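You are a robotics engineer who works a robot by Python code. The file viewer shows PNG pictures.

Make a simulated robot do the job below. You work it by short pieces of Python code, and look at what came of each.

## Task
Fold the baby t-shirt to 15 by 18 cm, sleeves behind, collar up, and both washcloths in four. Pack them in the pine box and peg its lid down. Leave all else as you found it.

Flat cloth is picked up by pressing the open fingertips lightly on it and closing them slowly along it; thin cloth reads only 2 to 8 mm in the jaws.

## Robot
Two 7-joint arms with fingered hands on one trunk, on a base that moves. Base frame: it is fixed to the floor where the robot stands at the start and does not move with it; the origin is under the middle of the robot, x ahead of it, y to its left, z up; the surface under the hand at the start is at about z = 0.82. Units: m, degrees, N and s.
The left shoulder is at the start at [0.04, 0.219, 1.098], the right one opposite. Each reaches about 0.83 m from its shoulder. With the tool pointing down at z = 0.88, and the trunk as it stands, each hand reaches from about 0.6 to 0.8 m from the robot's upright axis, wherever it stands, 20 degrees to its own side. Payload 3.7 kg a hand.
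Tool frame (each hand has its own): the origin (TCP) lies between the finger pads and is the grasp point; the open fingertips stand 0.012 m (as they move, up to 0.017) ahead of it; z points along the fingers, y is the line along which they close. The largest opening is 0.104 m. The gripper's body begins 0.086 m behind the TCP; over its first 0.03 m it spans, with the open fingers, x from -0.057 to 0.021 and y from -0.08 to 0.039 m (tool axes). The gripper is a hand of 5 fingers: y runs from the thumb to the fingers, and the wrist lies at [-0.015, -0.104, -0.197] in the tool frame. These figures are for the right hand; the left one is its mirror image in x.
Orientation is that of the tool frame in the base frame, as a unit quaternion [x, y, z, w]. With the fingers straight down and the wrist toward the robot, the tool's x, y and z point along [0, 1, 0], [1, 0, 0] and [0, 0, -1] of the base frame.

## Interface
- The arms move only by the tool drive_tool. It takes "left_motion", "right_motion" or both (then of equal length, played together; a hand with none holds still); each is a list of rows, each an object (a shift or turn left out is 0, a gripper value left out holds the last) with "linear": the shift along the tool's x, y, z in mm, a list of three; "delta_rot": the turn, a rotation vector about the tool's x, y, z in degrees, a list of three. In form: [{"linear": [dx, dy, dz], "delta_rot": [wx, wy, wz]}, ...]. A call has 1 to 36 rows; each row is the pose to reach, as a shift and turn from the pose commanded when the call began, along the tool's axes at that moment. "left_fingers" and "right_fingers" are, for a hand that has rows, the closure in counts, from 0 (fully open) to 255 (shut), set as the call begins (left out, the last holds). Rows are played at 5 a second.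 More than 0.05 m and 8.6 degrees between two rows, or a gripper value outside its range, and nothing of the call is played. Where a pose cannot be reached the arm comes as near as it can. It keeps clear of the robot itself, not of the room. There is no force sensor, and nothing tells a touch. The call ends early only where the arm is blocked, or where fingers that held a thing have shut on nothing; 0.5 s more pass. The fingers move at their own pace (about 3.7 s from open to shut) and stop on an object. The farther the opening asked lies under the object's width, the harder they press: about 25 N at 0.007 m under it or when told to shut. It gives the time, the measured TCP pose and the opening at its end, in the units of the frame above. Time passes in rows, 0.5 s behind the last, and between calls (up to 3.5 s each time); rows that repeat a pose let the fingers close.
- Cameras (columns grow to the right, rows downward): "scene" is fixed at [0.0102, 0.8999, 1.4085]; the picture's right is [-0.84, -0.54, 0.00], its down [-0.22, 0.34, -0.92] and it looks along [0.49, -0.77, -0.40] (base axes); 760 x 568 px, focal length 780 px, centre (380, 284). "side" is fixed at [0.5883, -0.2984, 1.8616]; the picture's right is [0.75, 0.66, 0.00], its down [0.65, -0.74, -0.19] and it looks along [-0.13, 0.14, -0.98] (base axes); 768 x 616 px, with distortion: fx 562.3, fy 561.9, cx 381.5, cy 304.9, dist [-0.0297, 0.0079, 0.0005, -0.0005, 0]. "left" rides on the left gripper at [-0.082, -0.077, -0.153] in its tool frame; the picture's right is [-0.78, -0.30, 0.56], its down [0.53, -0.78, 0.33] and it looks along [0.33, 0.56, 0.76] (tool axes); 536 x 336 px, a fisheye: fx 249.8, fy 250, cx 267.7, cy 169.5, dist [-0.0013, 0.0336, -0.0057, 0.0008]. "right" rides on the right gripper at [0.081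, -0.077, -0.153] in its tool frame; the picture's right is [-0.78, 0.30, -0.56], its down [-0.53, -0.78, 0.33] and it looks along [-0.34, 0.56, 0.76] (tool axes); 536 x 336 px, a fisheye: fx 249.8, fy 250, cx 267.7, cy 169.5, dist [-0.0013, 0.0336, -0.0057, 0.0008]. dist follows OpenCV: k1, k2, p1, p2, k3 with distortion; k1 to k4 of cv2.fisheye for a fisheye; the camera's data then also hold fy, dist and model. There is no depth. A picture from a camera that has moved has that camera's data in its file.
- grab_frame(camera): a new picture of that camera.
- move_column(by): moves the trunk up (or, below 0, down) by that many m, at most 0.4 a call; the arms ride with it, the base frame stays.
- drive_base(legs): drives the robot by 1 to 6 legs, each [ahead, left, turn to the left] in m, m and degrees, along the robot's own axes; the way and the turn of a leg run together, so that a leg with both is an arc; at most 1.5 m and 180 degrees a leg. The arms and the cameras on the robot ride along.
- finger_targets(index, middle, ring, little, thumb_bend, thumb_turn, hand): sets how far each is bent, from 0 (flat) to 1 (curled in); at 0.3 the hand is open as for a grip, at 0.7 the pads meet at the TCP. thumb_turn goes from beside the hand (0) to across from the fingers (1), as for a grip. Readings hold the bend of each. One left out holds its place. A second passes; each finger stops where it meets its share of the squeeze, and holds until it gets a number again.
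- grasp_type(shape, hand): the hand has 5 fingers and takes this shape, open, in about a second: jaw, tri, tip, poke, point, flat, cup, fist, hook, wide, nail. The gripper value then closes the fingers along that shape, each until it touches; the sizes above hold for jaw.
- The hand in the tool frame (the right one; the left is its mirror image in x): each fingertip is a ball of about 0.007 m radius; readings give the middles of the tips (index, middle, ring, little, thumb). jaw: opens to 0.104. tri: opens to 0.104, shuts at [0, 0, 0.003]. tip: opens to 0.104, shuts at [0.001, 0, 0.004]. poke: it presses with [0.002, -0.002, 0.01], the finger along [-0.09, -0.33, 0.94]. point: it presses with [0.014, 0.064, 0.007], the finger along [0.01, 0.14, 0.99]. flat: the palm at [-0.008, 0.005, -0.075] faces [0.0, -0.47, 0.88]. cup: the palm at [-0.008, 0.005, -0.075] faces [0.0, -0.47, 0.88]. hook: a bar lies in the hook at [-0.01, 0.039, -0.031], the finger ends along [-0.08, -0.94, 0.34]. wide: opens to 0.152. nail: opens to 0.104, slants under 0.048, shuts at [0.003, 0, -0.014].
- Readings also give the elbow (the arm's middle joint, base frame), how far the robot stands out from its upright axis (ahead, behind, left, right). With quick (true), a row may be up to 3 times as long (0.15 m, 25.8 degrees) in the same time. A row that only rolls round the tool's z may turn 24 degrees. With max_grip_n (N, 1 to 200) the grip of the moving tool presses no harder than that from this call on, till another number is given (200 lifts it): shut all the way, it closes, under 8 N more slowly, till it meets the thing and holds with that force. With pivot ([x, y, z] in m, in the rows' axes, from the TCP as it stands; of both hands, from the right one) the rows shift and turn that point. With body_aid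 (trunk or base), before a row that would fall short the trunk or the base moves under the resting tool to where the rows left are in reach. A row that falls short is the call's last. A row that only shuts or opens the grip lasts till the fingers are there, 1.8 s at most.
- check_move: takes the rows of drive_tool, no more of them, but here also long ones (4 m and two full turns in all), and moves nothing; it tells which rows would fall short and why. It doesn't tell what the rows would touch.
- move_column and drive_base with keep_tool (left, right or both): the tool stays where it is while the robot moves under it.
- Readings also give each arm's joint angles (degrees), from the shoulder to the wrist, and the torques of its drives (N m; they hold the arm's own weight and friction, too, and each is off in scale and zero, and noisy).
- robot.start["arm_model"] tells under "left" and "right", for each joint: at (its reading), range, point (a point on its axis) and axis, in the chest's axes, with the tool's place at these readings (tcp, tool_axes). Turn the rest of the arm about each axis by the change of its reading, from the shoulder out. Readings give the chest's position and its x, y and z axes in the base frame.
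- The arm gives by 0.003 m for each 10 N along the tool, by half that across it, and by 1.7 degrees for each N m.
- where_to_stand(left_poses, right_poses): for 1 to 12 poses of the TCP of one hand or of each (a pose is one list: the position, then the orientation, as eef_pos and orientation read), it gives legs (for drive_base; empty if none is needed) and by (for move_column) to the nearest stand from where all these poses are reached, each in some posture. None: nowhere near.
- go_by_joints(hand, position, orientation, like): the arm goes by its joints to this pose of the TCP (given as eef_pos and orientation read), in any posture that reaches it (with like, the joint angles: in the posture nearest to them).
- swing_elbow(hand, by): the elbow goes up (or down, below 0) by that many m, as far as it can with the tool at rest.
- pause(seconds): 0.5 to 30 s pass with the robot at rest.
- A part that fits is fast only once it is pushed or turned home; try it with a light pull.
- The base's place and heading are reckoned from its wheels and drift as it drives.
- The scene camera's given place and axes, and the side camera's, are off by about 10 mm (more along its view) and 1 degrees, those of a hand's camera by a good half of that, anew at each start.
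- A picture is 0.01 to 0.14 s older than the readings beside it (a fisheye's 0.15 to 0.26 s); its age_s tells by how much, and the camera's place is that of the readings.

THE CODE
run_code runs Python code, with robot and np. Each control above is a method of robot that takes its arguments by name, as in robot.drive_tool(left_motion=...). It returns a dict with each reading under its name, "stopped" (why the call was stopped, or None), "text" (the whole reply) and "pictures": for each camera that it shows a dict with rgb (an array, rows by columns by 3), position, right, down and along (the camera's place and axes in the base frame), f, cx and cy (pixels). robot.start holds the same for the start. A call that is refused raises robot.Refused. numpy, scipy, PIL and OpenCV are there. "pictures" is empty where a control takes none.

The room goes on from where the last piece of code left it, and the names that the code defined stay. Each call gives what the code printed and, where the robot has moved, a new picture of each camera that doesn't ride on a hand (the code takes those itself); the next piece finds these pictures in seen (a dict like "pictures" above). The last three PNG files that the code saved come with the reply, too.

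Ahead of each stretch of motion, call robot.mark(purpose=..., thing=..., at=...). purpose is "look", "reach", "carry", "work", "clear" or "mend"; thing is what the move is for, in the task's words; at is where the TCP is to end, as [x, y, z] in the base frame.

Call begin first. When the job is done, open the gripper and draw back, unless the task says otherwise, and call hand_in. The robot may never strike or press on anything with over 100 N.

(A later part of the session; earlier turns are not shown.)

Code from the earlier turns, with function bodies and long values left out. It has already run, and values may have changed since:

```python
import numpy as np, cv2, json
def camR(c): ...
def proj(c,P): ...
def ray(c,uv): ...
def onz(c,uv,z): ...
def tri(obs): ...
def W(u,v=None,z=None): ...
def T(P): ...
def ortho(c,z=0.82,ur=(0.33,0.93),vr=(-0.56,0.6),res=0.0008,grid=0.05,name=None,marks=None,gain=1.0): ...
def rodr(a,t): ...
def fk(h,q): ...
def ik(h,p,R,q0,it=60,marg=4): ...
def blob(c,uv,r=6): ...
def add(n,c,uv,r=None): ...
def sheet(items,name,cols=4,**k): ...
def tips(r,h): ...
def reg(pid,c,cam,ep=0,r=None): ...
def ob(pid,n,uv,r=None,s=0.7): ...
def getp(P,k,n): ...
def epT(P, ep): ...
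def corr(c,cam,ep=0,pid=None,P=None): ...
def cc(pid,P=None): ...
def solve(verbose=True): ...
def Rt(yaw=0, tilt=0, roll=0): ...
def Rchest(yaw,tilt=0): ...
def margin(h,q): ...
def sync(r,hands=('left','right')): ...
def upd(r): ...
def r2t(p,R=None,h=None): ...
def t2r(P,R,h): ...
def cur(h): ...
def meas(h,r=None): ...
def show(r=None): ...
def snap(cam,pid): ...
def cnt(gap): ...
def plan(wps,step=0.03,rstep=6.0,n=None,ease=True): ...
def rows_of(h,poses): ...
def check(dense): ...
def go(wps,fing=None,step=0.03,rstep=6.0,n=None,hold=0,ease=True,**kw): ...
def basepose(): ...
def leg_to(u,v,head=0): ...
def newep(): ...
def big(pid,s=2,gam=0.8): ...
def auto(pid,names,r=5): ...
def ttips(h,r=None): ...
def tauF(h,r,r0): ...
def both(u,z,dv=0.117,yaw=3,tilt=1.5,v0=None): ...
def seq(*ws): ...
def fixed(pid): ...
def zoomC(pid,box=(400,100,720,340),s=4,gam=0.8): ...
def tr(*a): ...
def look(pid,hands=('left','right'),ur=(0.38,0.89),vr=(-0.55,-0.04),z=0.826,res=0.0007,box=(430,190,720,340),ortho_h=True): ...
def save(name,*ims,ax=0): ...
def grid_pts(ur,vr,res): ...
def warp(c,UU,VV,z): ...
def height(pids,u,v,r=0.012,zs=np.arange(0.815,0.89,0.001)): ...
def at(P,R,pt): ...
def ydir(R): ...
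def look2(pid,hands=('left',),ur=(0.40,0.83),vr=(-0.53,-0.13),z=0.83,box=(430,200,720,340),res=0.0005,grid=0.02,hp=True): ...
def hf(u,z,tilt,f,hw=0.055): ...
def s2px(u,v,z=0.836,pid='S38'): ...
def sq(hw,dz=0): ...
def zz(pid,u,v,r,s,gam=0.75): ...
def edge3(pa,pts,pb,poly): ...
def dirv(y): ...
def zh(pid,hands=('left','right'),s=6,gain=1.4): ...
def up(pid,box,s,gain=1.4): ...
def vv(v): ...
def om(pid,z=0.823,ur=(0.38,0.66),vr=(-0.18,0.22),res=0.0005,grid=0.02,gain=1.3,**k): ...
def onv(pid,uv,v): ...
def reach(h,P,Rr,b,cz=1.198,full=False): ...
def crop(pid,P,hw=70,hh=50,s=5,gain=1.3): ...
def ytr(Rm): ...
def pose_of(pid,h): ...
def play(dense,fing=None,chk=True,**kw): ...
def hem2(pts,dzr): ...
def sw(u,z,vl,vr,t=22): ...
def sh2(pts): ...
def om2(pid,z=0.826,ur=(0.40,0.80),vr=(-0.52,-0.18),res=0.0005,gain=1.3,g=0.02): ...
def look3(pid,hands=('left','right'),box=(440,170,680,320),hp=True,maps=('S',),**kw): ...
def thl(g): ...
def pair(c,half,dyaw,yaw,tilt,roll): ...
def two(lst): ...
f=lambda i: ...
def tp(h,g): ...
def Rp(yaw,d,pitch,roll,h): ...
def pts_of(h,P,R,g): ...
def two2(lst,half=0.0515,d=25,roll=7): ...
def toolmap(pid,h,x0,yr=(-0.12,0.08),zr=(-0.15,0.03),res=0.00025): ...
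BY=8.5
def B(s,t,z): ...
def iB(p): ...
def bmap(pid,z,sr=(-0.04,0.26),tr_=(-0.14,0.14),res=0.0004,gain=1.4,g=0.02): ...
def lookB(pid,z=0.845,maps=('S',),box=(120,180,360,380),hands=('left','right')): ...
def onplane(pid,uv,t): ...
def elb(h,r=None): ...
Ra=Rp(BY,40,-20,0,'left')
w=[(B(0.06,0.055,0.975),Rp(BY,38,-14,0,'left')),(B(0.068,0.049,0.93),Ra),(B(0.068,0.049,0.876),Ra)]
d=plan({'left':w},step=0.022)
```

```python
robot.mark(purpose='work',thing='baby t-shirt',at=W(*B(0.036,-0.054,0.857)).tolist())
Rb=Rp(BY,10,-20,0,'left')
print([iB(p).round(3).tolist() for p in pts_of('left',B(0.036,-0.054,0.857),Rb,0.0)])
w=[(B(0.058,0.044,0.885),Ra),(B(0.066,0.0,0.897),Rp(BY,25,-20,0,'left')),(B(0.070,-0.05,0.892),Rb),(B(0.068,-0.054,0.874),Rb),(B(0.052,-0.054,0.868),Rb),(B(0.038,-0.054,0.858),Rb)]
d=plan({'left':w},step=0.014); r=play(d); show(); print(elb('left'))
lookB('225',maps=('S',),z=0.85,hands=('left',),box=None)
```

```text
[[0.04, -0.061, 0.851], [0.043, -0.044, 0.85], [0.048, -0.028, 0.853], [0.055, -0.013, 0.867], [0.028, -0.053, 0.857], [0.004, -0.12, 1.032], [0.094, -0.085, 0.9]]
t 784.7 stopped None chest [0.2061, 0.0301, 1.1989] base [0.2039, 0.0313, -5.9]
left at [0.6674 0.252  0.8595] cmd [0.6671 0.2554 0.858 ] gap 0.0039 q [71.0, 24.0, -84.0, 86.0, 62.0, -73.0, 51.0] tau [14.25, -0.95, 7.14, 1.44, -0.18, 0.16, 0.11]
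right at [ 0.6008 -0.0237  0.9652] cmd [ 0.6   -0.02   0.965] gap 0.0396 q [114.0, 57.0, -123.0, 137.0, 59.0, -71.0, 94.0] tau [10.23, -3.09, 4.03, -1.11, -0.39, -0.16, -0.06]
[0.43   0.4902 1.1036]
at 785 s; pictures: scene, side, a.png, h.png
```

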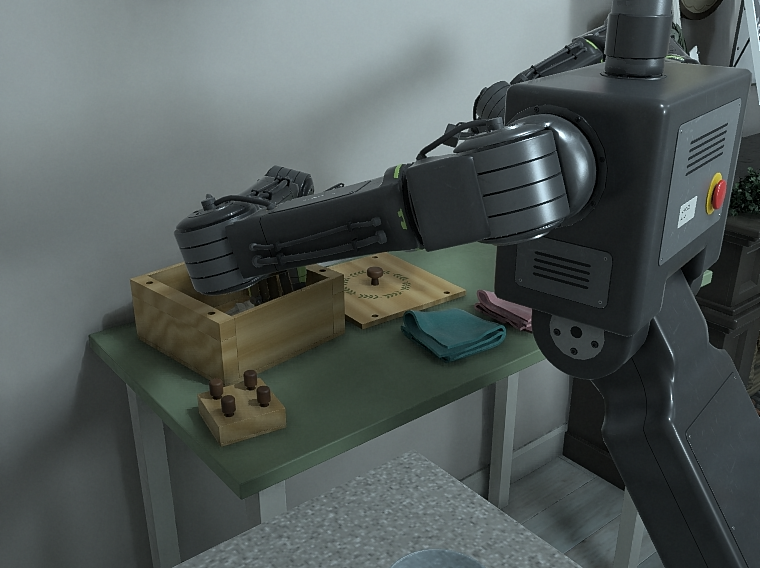

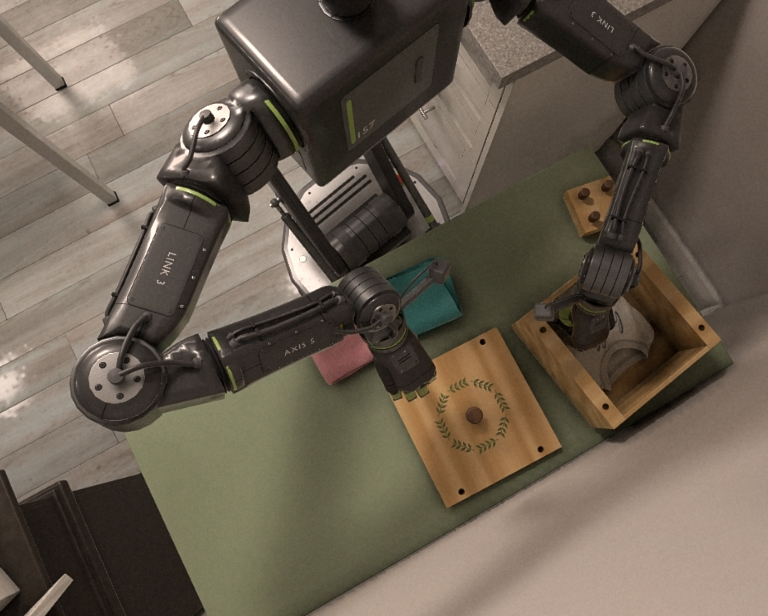

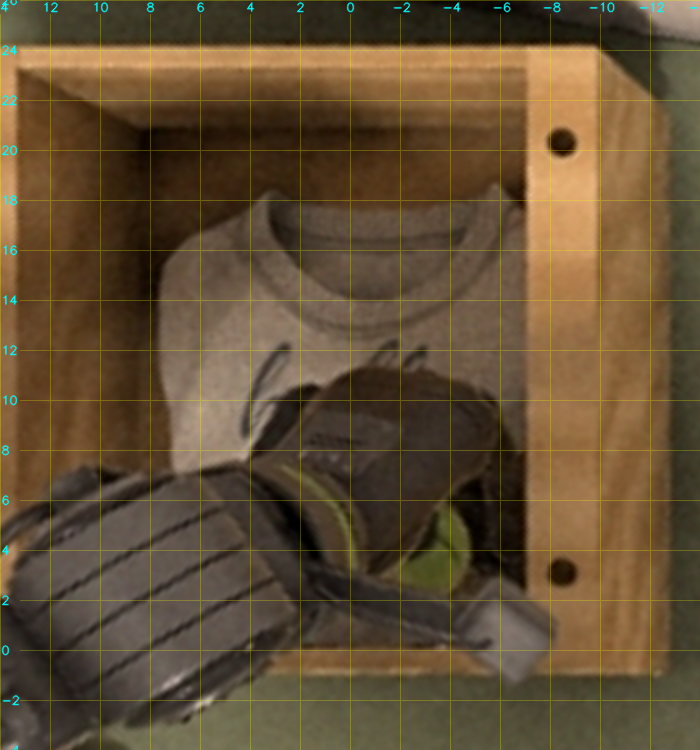

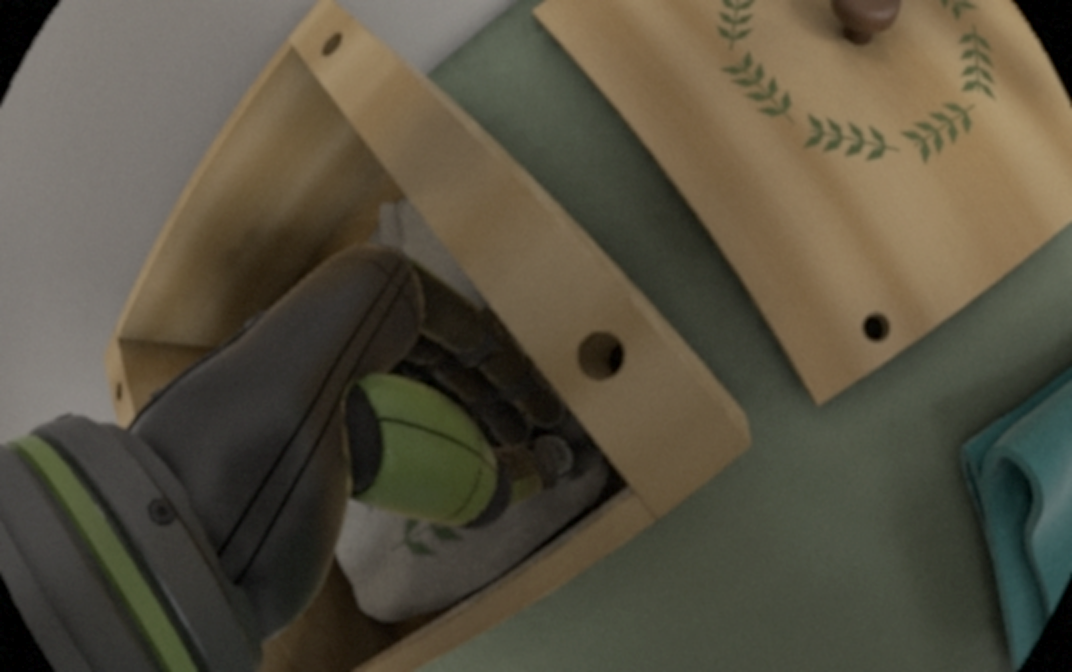

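```python
show()
```

```text
t 784.7 stopped None chest [0.2061, 0.0301, 1.1989] base [0.2039, 0.0313, -5.9]
left at [0.6674 0.252  0.8595] cmd [0.6671 0.2554 0.858 ] gap 0.0039 q [71.0, 24.0, -84.0, 86.0, 62.0, -73.0, 51.0] tau [14.25, -0.95, 7.14, 1.44, -0.18, 0.16, 0.11]
right at [ 0.6008 -0.0237  0.9652] cmd [ 0.6   -0.02   0.965] gap 0.0396 q [114.0, 57.0, -123.0, 137.0, 59.0, -71.0, 94.0] tau [10.23, -3.09, 4.03, -1.11, -0.39, -0.16, -0.06]
at 785 s; pictures: none, as the robot has not moved
```

```python
P0,R0=cur('left')
Pp=np.array([0.58,0.42,1.0]); Rpk=Rt(-25,-5,0)
print(reach('left',Pp,Rpk,(0.19,0.10,12),full=True))
robot.mark(purpose='clear',thing='baby t-shirt',at=W(*Pp).tolist())
r=go({'left':[(B(0.042,-0.053,0.90),R0),(B(0.046,-0.045,0.965),R0),(Pp,Rpk)]},step=0.03)
show(); print(elb('left'))
lookB('226',z=0.85,maps=('S',))
```

```text
(array([ 88.,  68., -86., 117.,  83., -61.,  14.]), 0.0, array([0.262, 0.63 , 1.196]))
t 788.0 stopped None chest [0.2055, 0.0314, 1.1983] base [0.2039, 0.0313, -5.9]
left at [0.5804 0.4175 1.0013] cmd [0.58 0.42 1.  ] gap 0.0039 q [76.0, 65.0, -71.0, 116.0, 81.0, -67.0, 12.0] tau [10.59, 0.32, 7.62, 0.14, -0.22, 0.53, 0.18]
right at [ 0.601  -0.023   0.9651] cmd [ 0.6   -0.02   0.965] gap 0.0396 q [114.0, 57.0, -123.0, 137.0, 59.0, -71.0, 93.0] tau [10.51, -3.08, 4.02, -0.86, -0.39, -0.18, -0.01]
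[0.2622 0.6248 1.1678]
at 788 s; pictures: scene, side, a.png, c.png, h.png
```

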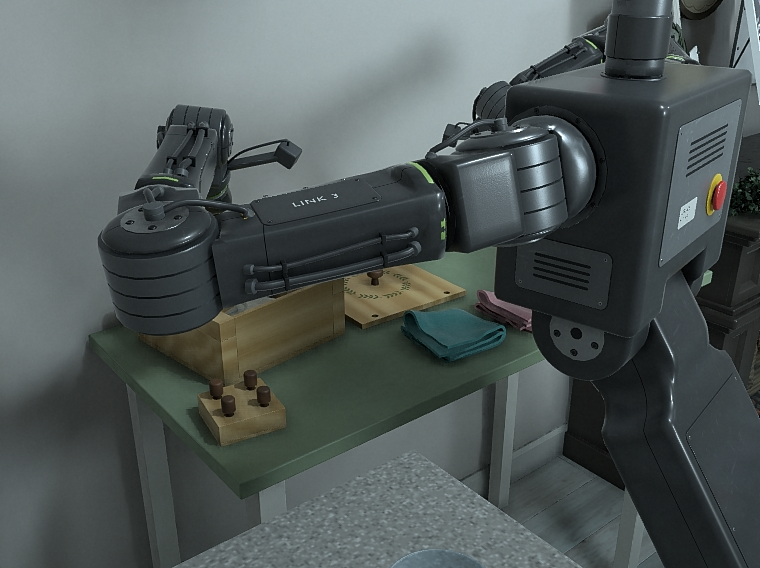

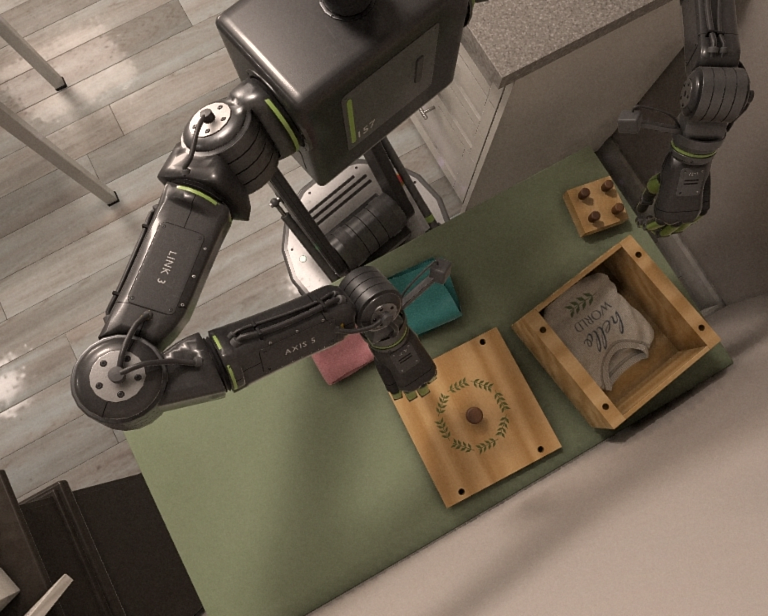

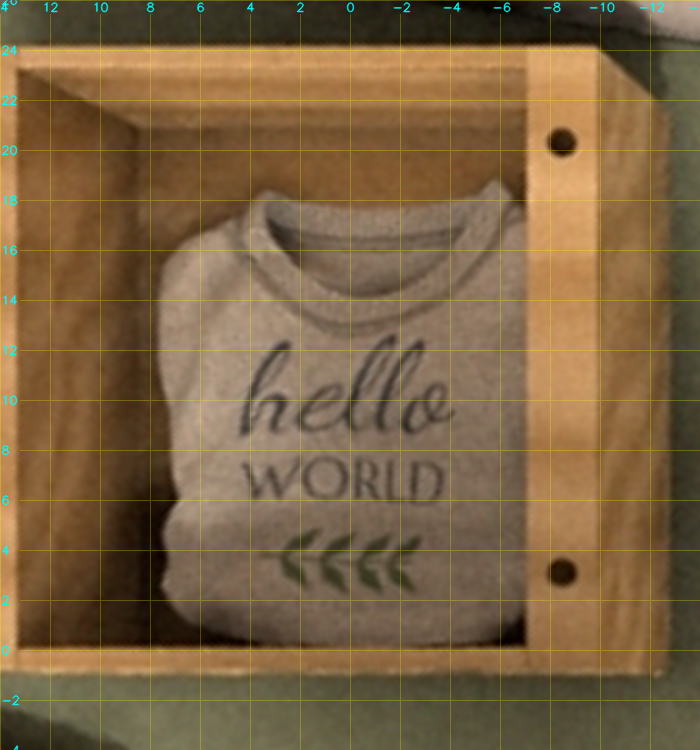

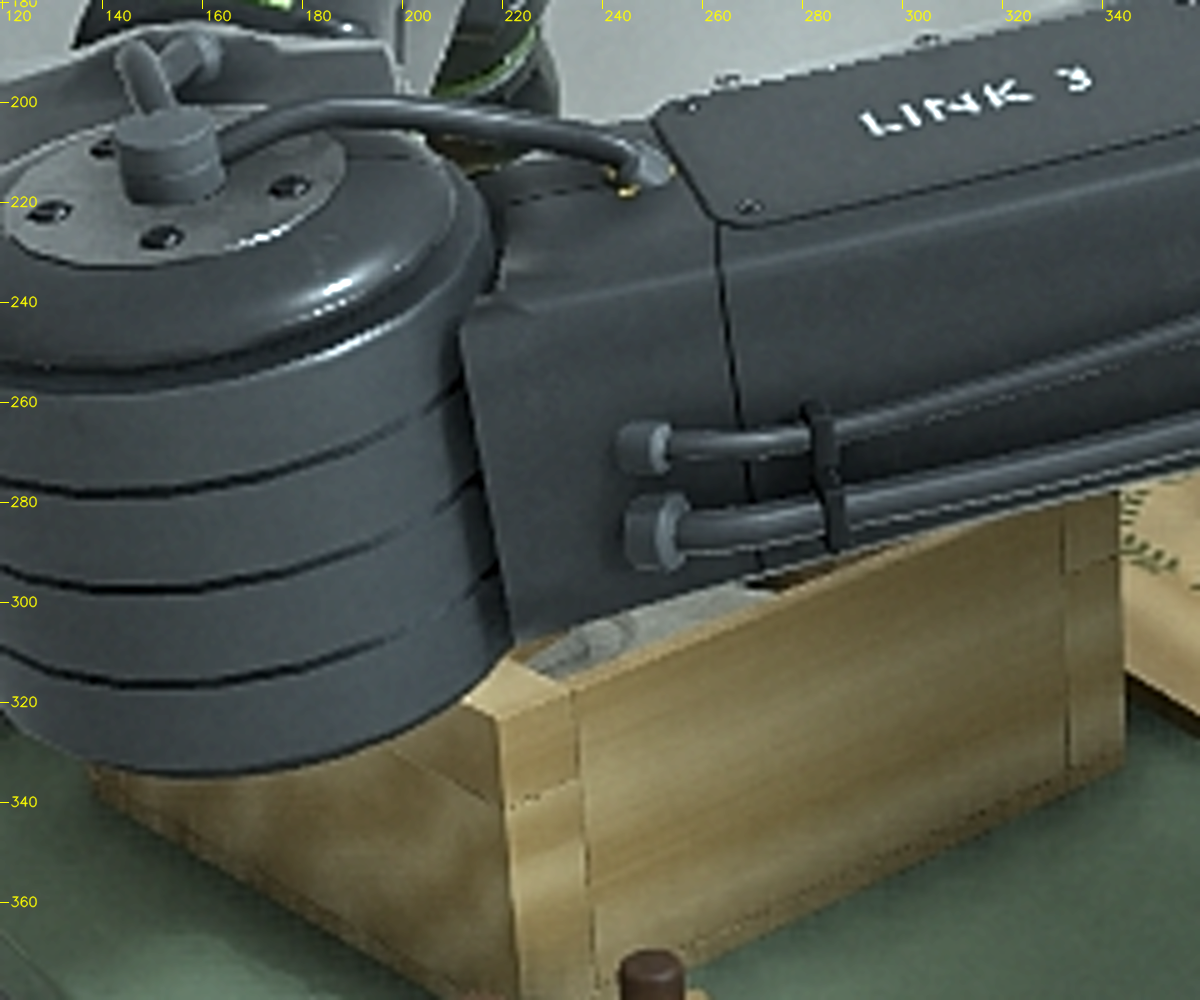

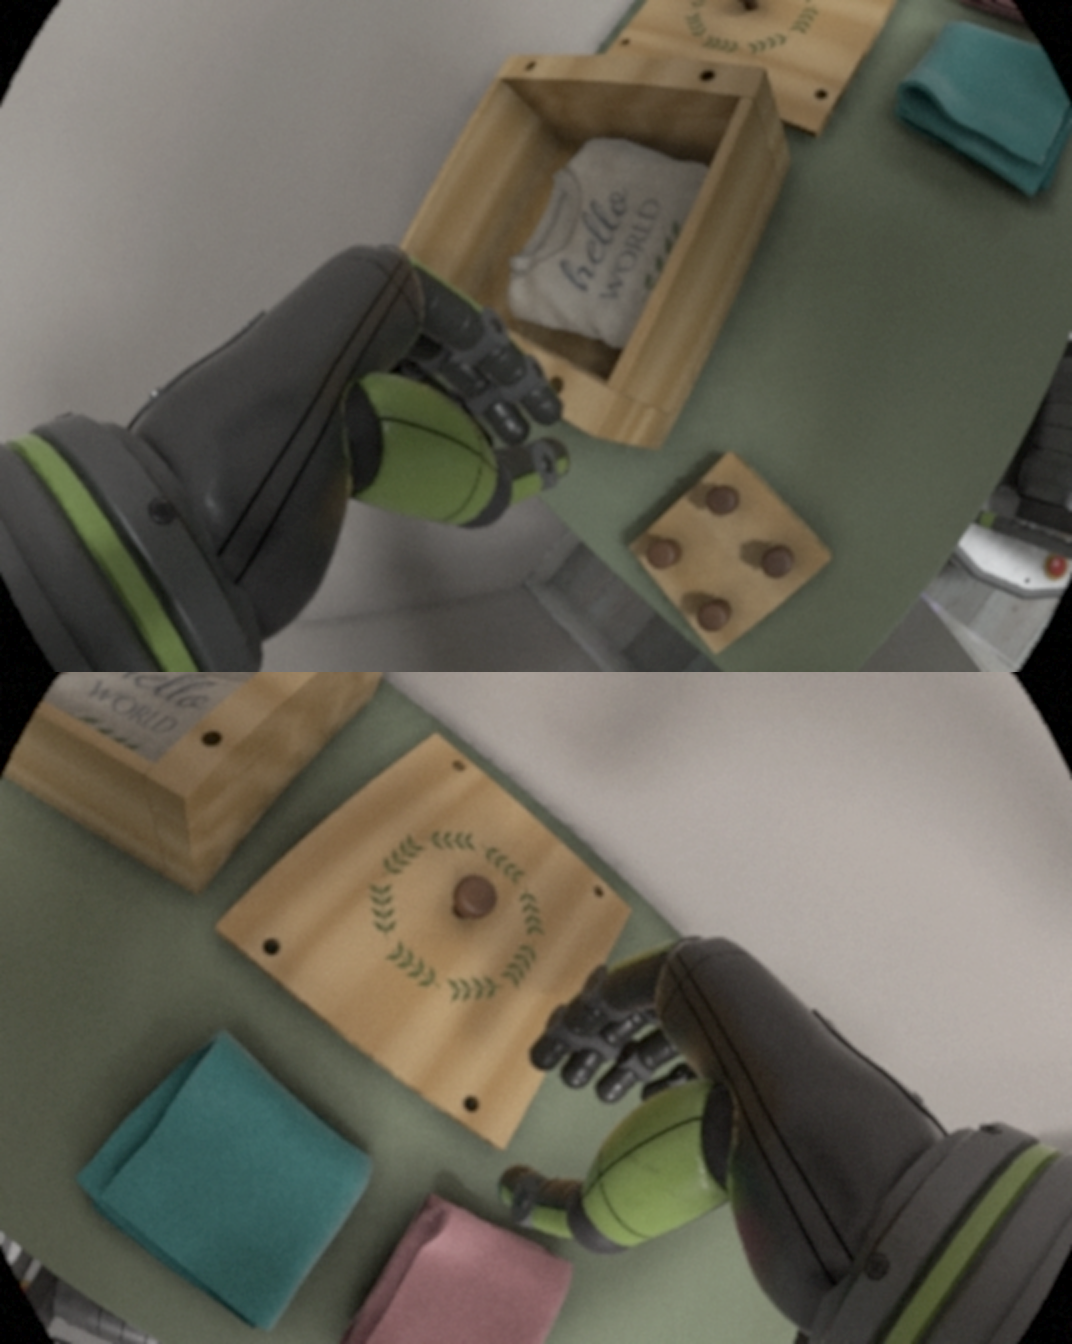

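```python
save('a.png',om2('R226',z=0.84,ur=(0.40,0.64),vr=(-0.22,0.16),res=0.0004),om2('S226',z=0.84,ur=(0.40,0.64),vr=(-0.22,0.16),res=0.0004))
save('c.png',up('C226',(380,270,560,380),6,1.4))
save('h.png',om2('R222',z=0.84,ur=(0.40,0.64),vr=(-0.22,0.16),res=0.0004),om2('S222',z=0.84,ur=(0.40,0.64),vr=(-0.22,0.16),res=0.0004))
```

```text
at 788 s; pictures: a.png, c.png, h.png
```

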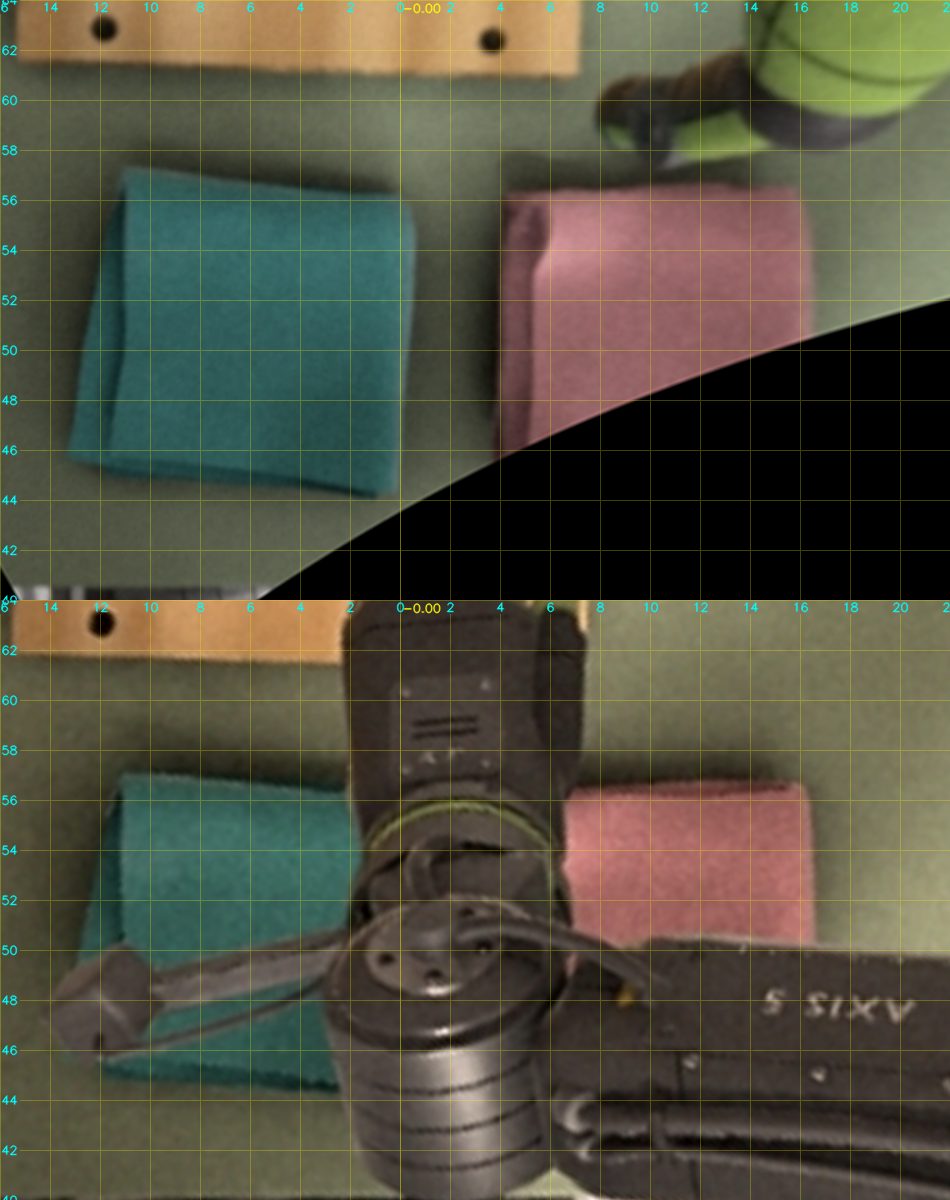

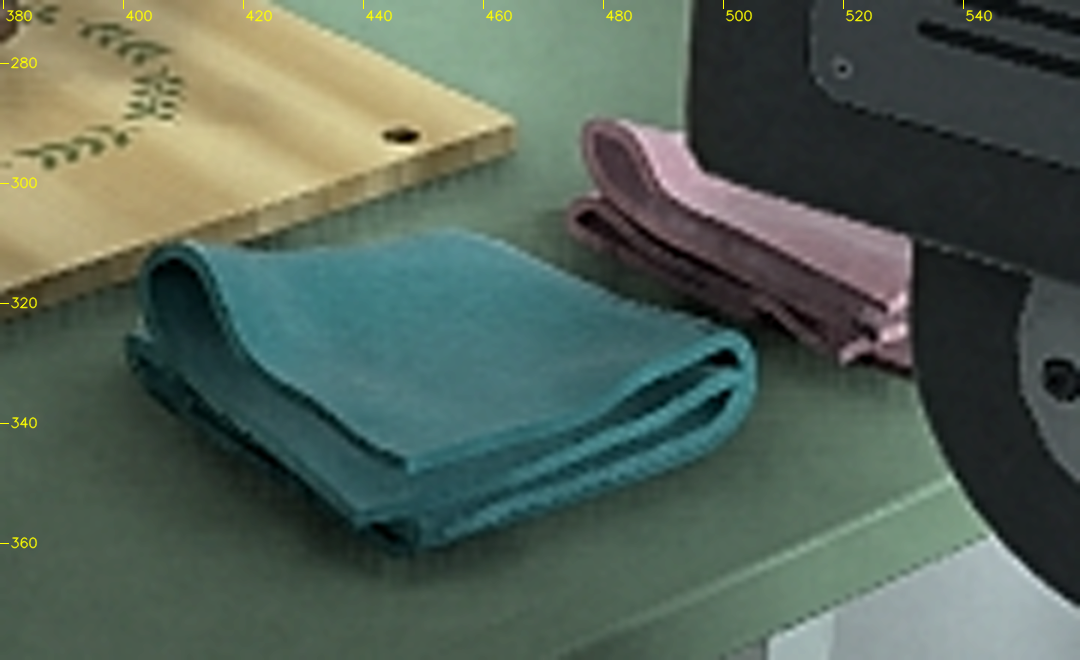

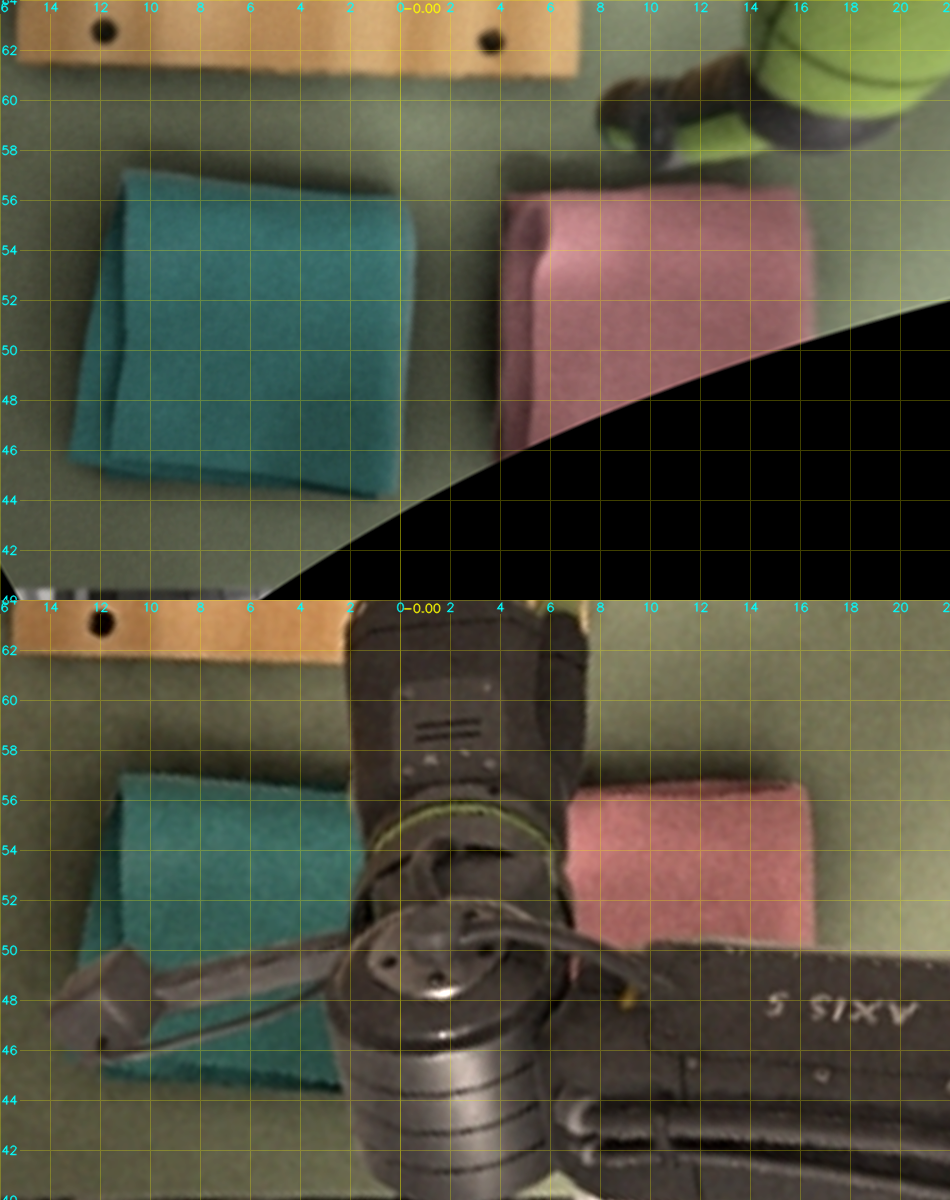

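```python
b=(0.19,0.10,12)
for nm,P,R in [('pink',(0.507,-0.152,0.836),Rt(90,14,0)),('pink30',(0.507,-0.152,0.836),Rt(90,30,0)),('pinkup',(0.53,-0.10,1.0),Rt(90,35,0)),('teal',(0.507,0.01,0.836),Rt(86,14,0)),('teal30',(0.507,0.01,0.836),Rt(86,30,0)),('tealup',(0.53,0.05,1.0),Rt(86,35,0)),
   ('box8',B(0.15,0,1.03),Rt(BY,35,0)),('box8e',B(0.07,0,0.87),Rt(BY,15,0)),('box8e25',B(0.08,0,0.87),Rt(BY,28,0)),('box98',B(0.12,0.04,1.03),Rt(BY+90,35,0)),('box98e',B(0.12,-0.035,0.87),Rt(BY+90,10,0)),('box50',B(0.12,0.04,1.03),Rt(BY+45,35,0))]:
    print(nm,reach('right',np.array(P),R,b,full=True))
print({k:v for k,v in robot.start['arm_model']['right'].items() if k!='joints'} if isinstance(robot.start['arm_model']['right'],dict) else robot.start['arm_model']['right'])
```

```text
pink (array([  51.,   94.,  -96.,  113.,  147.,  -39., -110.]), 0.0, array([ 0.339, -0.419,  1.199]))
pink30 (array([  35.,   90.,  -87.,  101.,  160.,  -54., -136.]), 0.0619, array([ 0.355, -0.415,  1.184]))
pinkup (array([  96.,  103., -115.,  119.,  158.,  -57.,  -97.]), 0.0, array([ 0.293, -0.424,  1.185]))
teal (array([ 46.,  75., -88., 127.,  89., -20., -42.]), 0.0, array([ 0.413, -0.386,  1.128]))
teal30 (array([  58.,   76., -110.,  119.,    4.,   20.,   40.]), 0.0, array([ 0.418, -0.387,  1.142]))
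tealup (array([ 28.,  80., -47., 134., 131., -24., -65.]), 0.0001, array([ 0.386, -0.401,  1.143]))
box8 (array([ 79.,  -2., -89.,  80.,   7., -85.,  89.]), 0.0, array([ 0.575, -0.012,  1.137]))
box8e (array([ 65.,  -2., -91.,  80.,  13., -85.,  91.]), 0.0, array([ 0.551, -0.015,  1.065]))
box8e25 (array([ 56.,  -3., -88.,  80.,  -9., -85.,  91.]), 0.0, array([ 0.527, -0.019,  1.022]))
box98 (array([ 69.,   2., -53.,  48., 111., -58., -66.]), 0.0, array([ 0.57 , -0.037,  1.096]))
box98e (array([ 67.,   3., -70.,  40., 104., -59., -66.]), 0.0, array([ 0.567, -0.046,  1.083]))
box50 (array([ 76.,  14., -83.,  88.,  20., -38.,  60.]), 0.0, array([ 0.586, -0.098,  1.123]))
{'at': [82.1, 32.88, -59.69, 91.07, -126.25, 92.61, -132.81], 'range': [[-66.0, 170.0], [-23.0, 147.0], [-147.0, 147.0], [2.0, 144.0], [-164.0, 164.0], [-115.0, 115.0], [-172.0, 172.0]], 'point': [[0.0378, -0.1513, 0.0006], [0.0378, -0.2198, 0.0005], [0.117, -0.2715, -0.0103], [0.3124, -0.3775, -0.0269], [0.3776, -0.3193, 0.0121], [0.4806, -0.173, 0.0996], [0.5135, -0.1732, 0.0555]], 'axis': [[0.0, -1.0, -0.0006], [-0.1354, 0.0006, -0.9908], [0.8321, -0.5428, -0.114], [-0.1546, -0.4245, 0.8921], [0.517, 0.7347, 0.4392], [-0.5875, 0.6777, -0.4421], [0.5983, -0.0041, -0.8013]], 'slides': [False, False, False, False, False, False, False], 'tcp': [0.5842, -0.159, -0.0982], 'tool_axes': [[0.0004, 1.0, -0.0048], [1.0, -0.0004, -0.0044], [-0.0044, -0.0048, -1.0]]}
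at 788 s; pictures: none, as the robot has not moved
```

```python
def thumb_pose(P,R,g,h='right'): return at(P,R,tp(h,g)[4])
g=0.04
def chk(h,wps,step=0.04,rstep=8):
    d=plan({h:wps},step,rstep); return len(d[h]),check(d)
Rg=Rt(90,13,0)
hov=thumb_pose((0.507,-0.178,0.875),Rg,g); dn=thumb_pose((0.507,-0.178,0.827),Rg,g)
print(hov[0],dn[0]); print(pts_of('right',dn[0],Rg,g))
w=[((0.56,-0.11,0.94),Rt(55,3,0)),hov,dn]
print(chk('right',w))
w2=w+[((0.507,-0.15,0.835),Rt(90,24,0)),((0.53,-0.10,0.98),Rt(85,28,0)),((0.62,0.08,1.05),Rt(55,30,0)),(B(0.15,0,1.03),Rt(BY,30,0)),(B(0.07,0,0.87),Rt(BY,15,0))]
print(chk('right',w2))
w3=w+[((0.507,-0.15,0.835),Rt(90,24,0)),((0.53,-0.10,0.98),Rt(90,28,0)),((0.62,0.08,1.05),Rt(95,30,0)),(B(0.12,0.04,1.03),Rt(BY+90,30,0)),(B(0.12,-0.035,0.87),Rt(BY+90,10,0))]
print(chk('right',w3))
```

```text
[ 0.507  -0.1514  0.8842] [ 0.507  -0.1514  0.8362]
[[ 0.501  -0.1242  0.8384]
 [ 0.518  -0.1242  0.8384]
 [ 0.535  -0.1241  0.8425]
 [ 0.55   -0.1287  0.8579]
 [ 0.507  -0.178   0.827 ]
 [ 0.426  -0.2608  0.968 ]
 [ 0.483  -0.1113  0.9071]]
(15, 'every row is in reach\nright fingertips at the last pose, as now bent (base frame): [[0.431, -0.28, 0.837], [0.447, -0.286, 0.837], [0.463, -0.292, 0.84], [0.477, -0.297, 0.853], [0.42, -0.333, 0.825]]')
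(39, 'every row is in reach\nright fingertips at the last pose, as now bent (base frame): [[0.778, 0.075, 0.872], [0.775, 0.059, 0.872], [0.771, 0.042, 0.876], [0.768, 0.027, 0.888], [0.725, 0.079, 0.859]]')
(39, 'every row is in reach\nright fingertips at the last pose, as now bent (base frame): [[0.793, 0.059, 0.87], [0.809, 0.056, 0.87], [0.826, 0.052, 0.874], [0.841, 0.049, 0.886], [0.789, 0.004, 0.861]]')
at 788 s; pictures: scene, side
```

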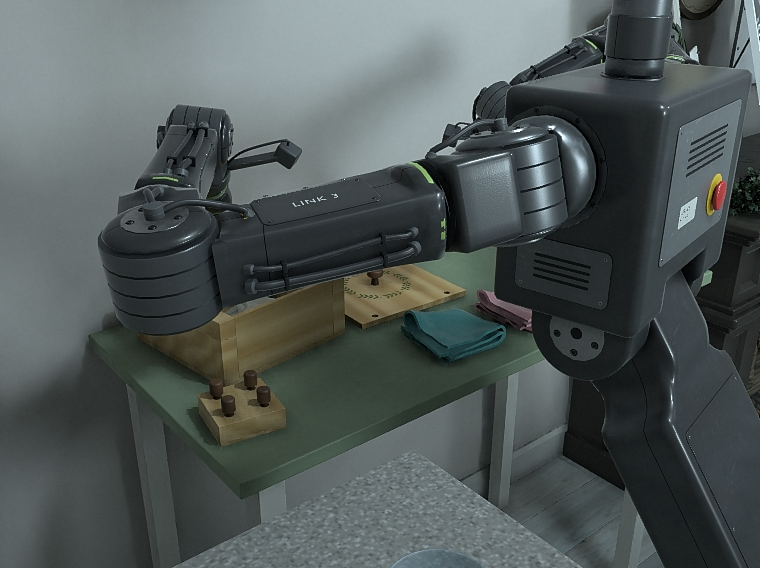

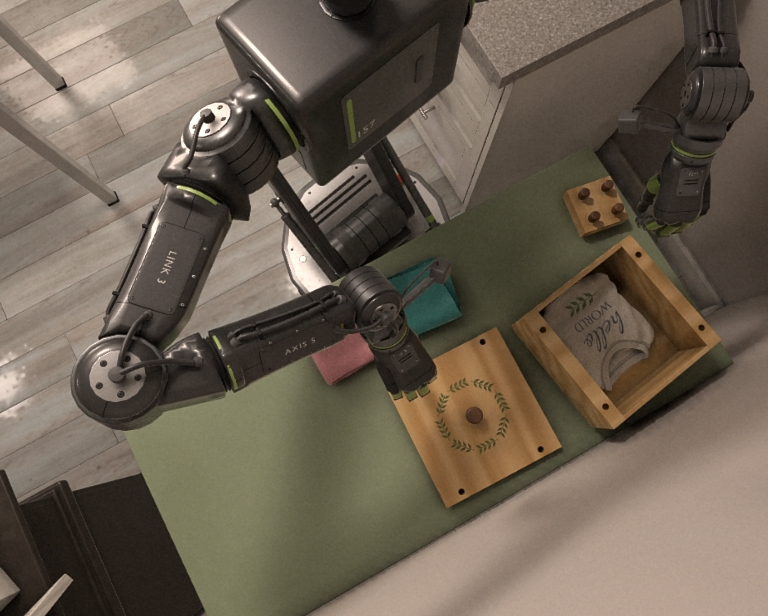

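```python
g=0.036
hov=thumb_pose((0.507,-0.178,0.868),Rg,g); dn=thumb_pose((0.507,-0.178,0.827),Rg,g)
robot.mark(purpose='reach',thing='pink washcloth',at=W(*dn[0]).tolist())
r=go({'right':[((0.56,-0.11,0.94),Rt(55,3,0)),hov]},fing={'right':cnt(g)},step=0.03,rstep=7)
show(); print(ttips('right')); rfree=r
fixed('227'); snap('right','R227')
save('a.png',om2('R227',z=0.835,ur=(0.40,0.62),vr=(-0.24,0.0),res=0.0004),om2('S227',z=0.835,ur=(0.40,0.62),vr=(-0.24,0.0),res=0.0004),ax=1)
save('h.png',big('R227'))
```

```text
t 792.3 stopped None chest [0.2041, 0.0308, 1.1989] base [0.2039, 0.0313, -5.9]
left at [0.5804 0.4172 1.0017] cmd [0.58 0.42 1.  ] gap 0.0039 q [76.0, 65.0, -71.0, 115.0, 81.0, -67.0, 12.0] tau [10.25, 0.7, 7.9, 0.2, -0.21, 0.62, 0.13]
right at [ 0.5074 -0.1552  0.8765] cmd [ 0.507  -0.1533  0.8768] gap 0.0352 q [96.0, 102.0, -128.0, 118.0, 132.0, -49.0, -92.0] tau [2.66, -1.85, 3.52, 0.69, 1.08, -0.08, -0.08]
[[ 0.5015 -0.1296  0.8782]
 [ 0.5185 -0.1302  0.8779]
 [ 0.535  -0.1309  0.8819]
 [ 0.5505 -0.1306  0.8947]
 [ 0.5072 -0.1799  0.8685]]
at 792 s; pictures: scene, side, a.png, h.png
```

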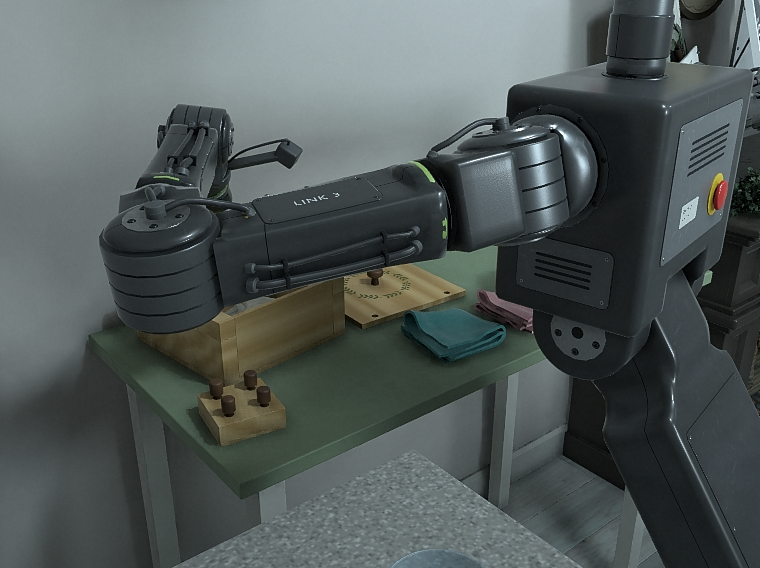

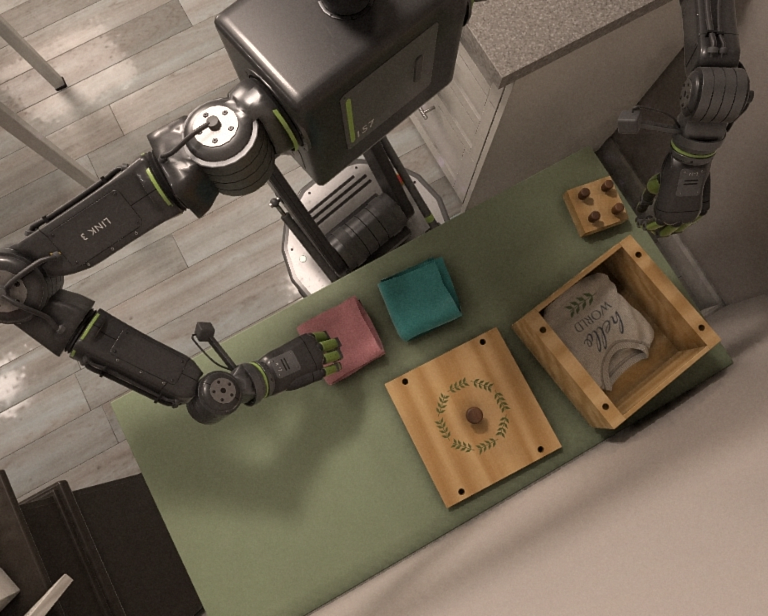

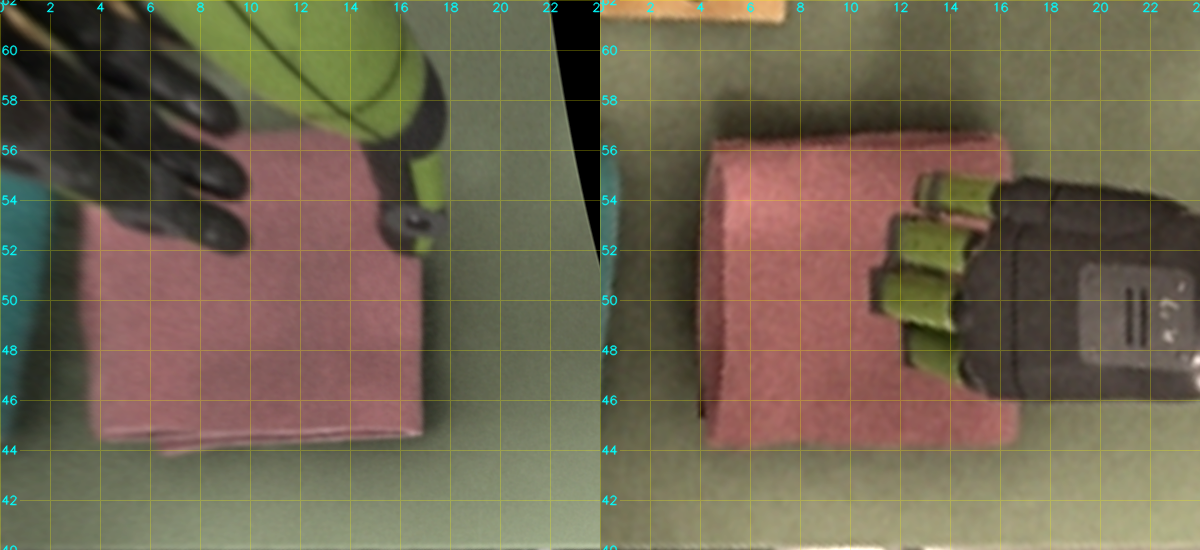

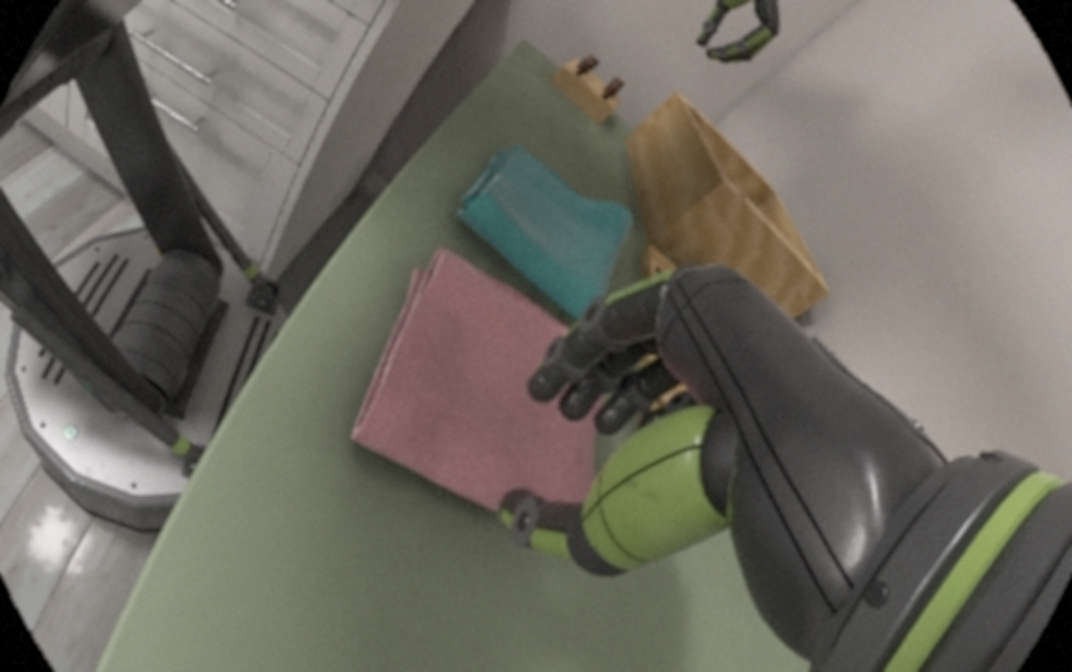

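```python
dn=thumb_pose((0.507,-0.1775,0.828),Rg,g)
r=go({'right':[dn]},step=0.012)
print(ttips('right'),tauF('right',r,rfree)); snap('right','R228')
robot.mark(purpose='work',thing='pink washcloth',at=W(0.507,-0.152,0.836).tolist())
r=go({'right':[((0.507,-0.152,0.8365),Rt(90,22,0))]},fing={'right':255},n=8,ease=False,hold=1)
show(); print(ttips('right'),tauF('right',r,rfree))
snap('right','R229'); fixed('229')
save('h.png',up('R228',(150,100,350,300),4,1.2),up('R229',(150,100,350,300),4,1.2),ax=1)
```

```text
[[ 0.5018 -0.1287  0.8403]
 [ 0.5189 -0.1305  0.8416]
 [ 0.5353 -0.1301  0.8441]
 [ 0.5507 -0.1298  0.8569]
 [ 0.5074 -0.179   0.8305]] [ 1.962   2.329  -0.7263]
t 796.2 stopped None chest [0.2039, 0.0312, 1.199] base [0.2039, 0.0313, -5.9]
left at [0.5801 0.4175 1.0017] cmd [0.58 0.42 1.  ] gap 0.0039 q [76.0, 65.0, -71.0, 115.0, 81.0, -67.0, 12.0] tau [10.15, 0.75, 7.72, 0.24, -0.19, 0.63, 0.14]
right at [ 0.5086 -0.1527  0.8387] cmd [ 0.507  -0.152   0.8365] gap 0.0039 q [89.0, 94.0, -134.0, 107.0, 159.0, -47.0, -123.0] tau [2.12, -0.69, 1.65, -0.91, 0.23, 0.07, -0.08]
[[ 0.5011 -0.1394  0.8397]
 [ 0.5198 -0.141   0.8376]
 [ 0.5359 -0.1467  0.8404]
 [ 0.5517 -0.1515  0.8532]
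 [ 0.5087 -0.16    0.8323]] [2.3843 3.9474 1.8786]
at 796 s; pictures: scene, side, h.png
```

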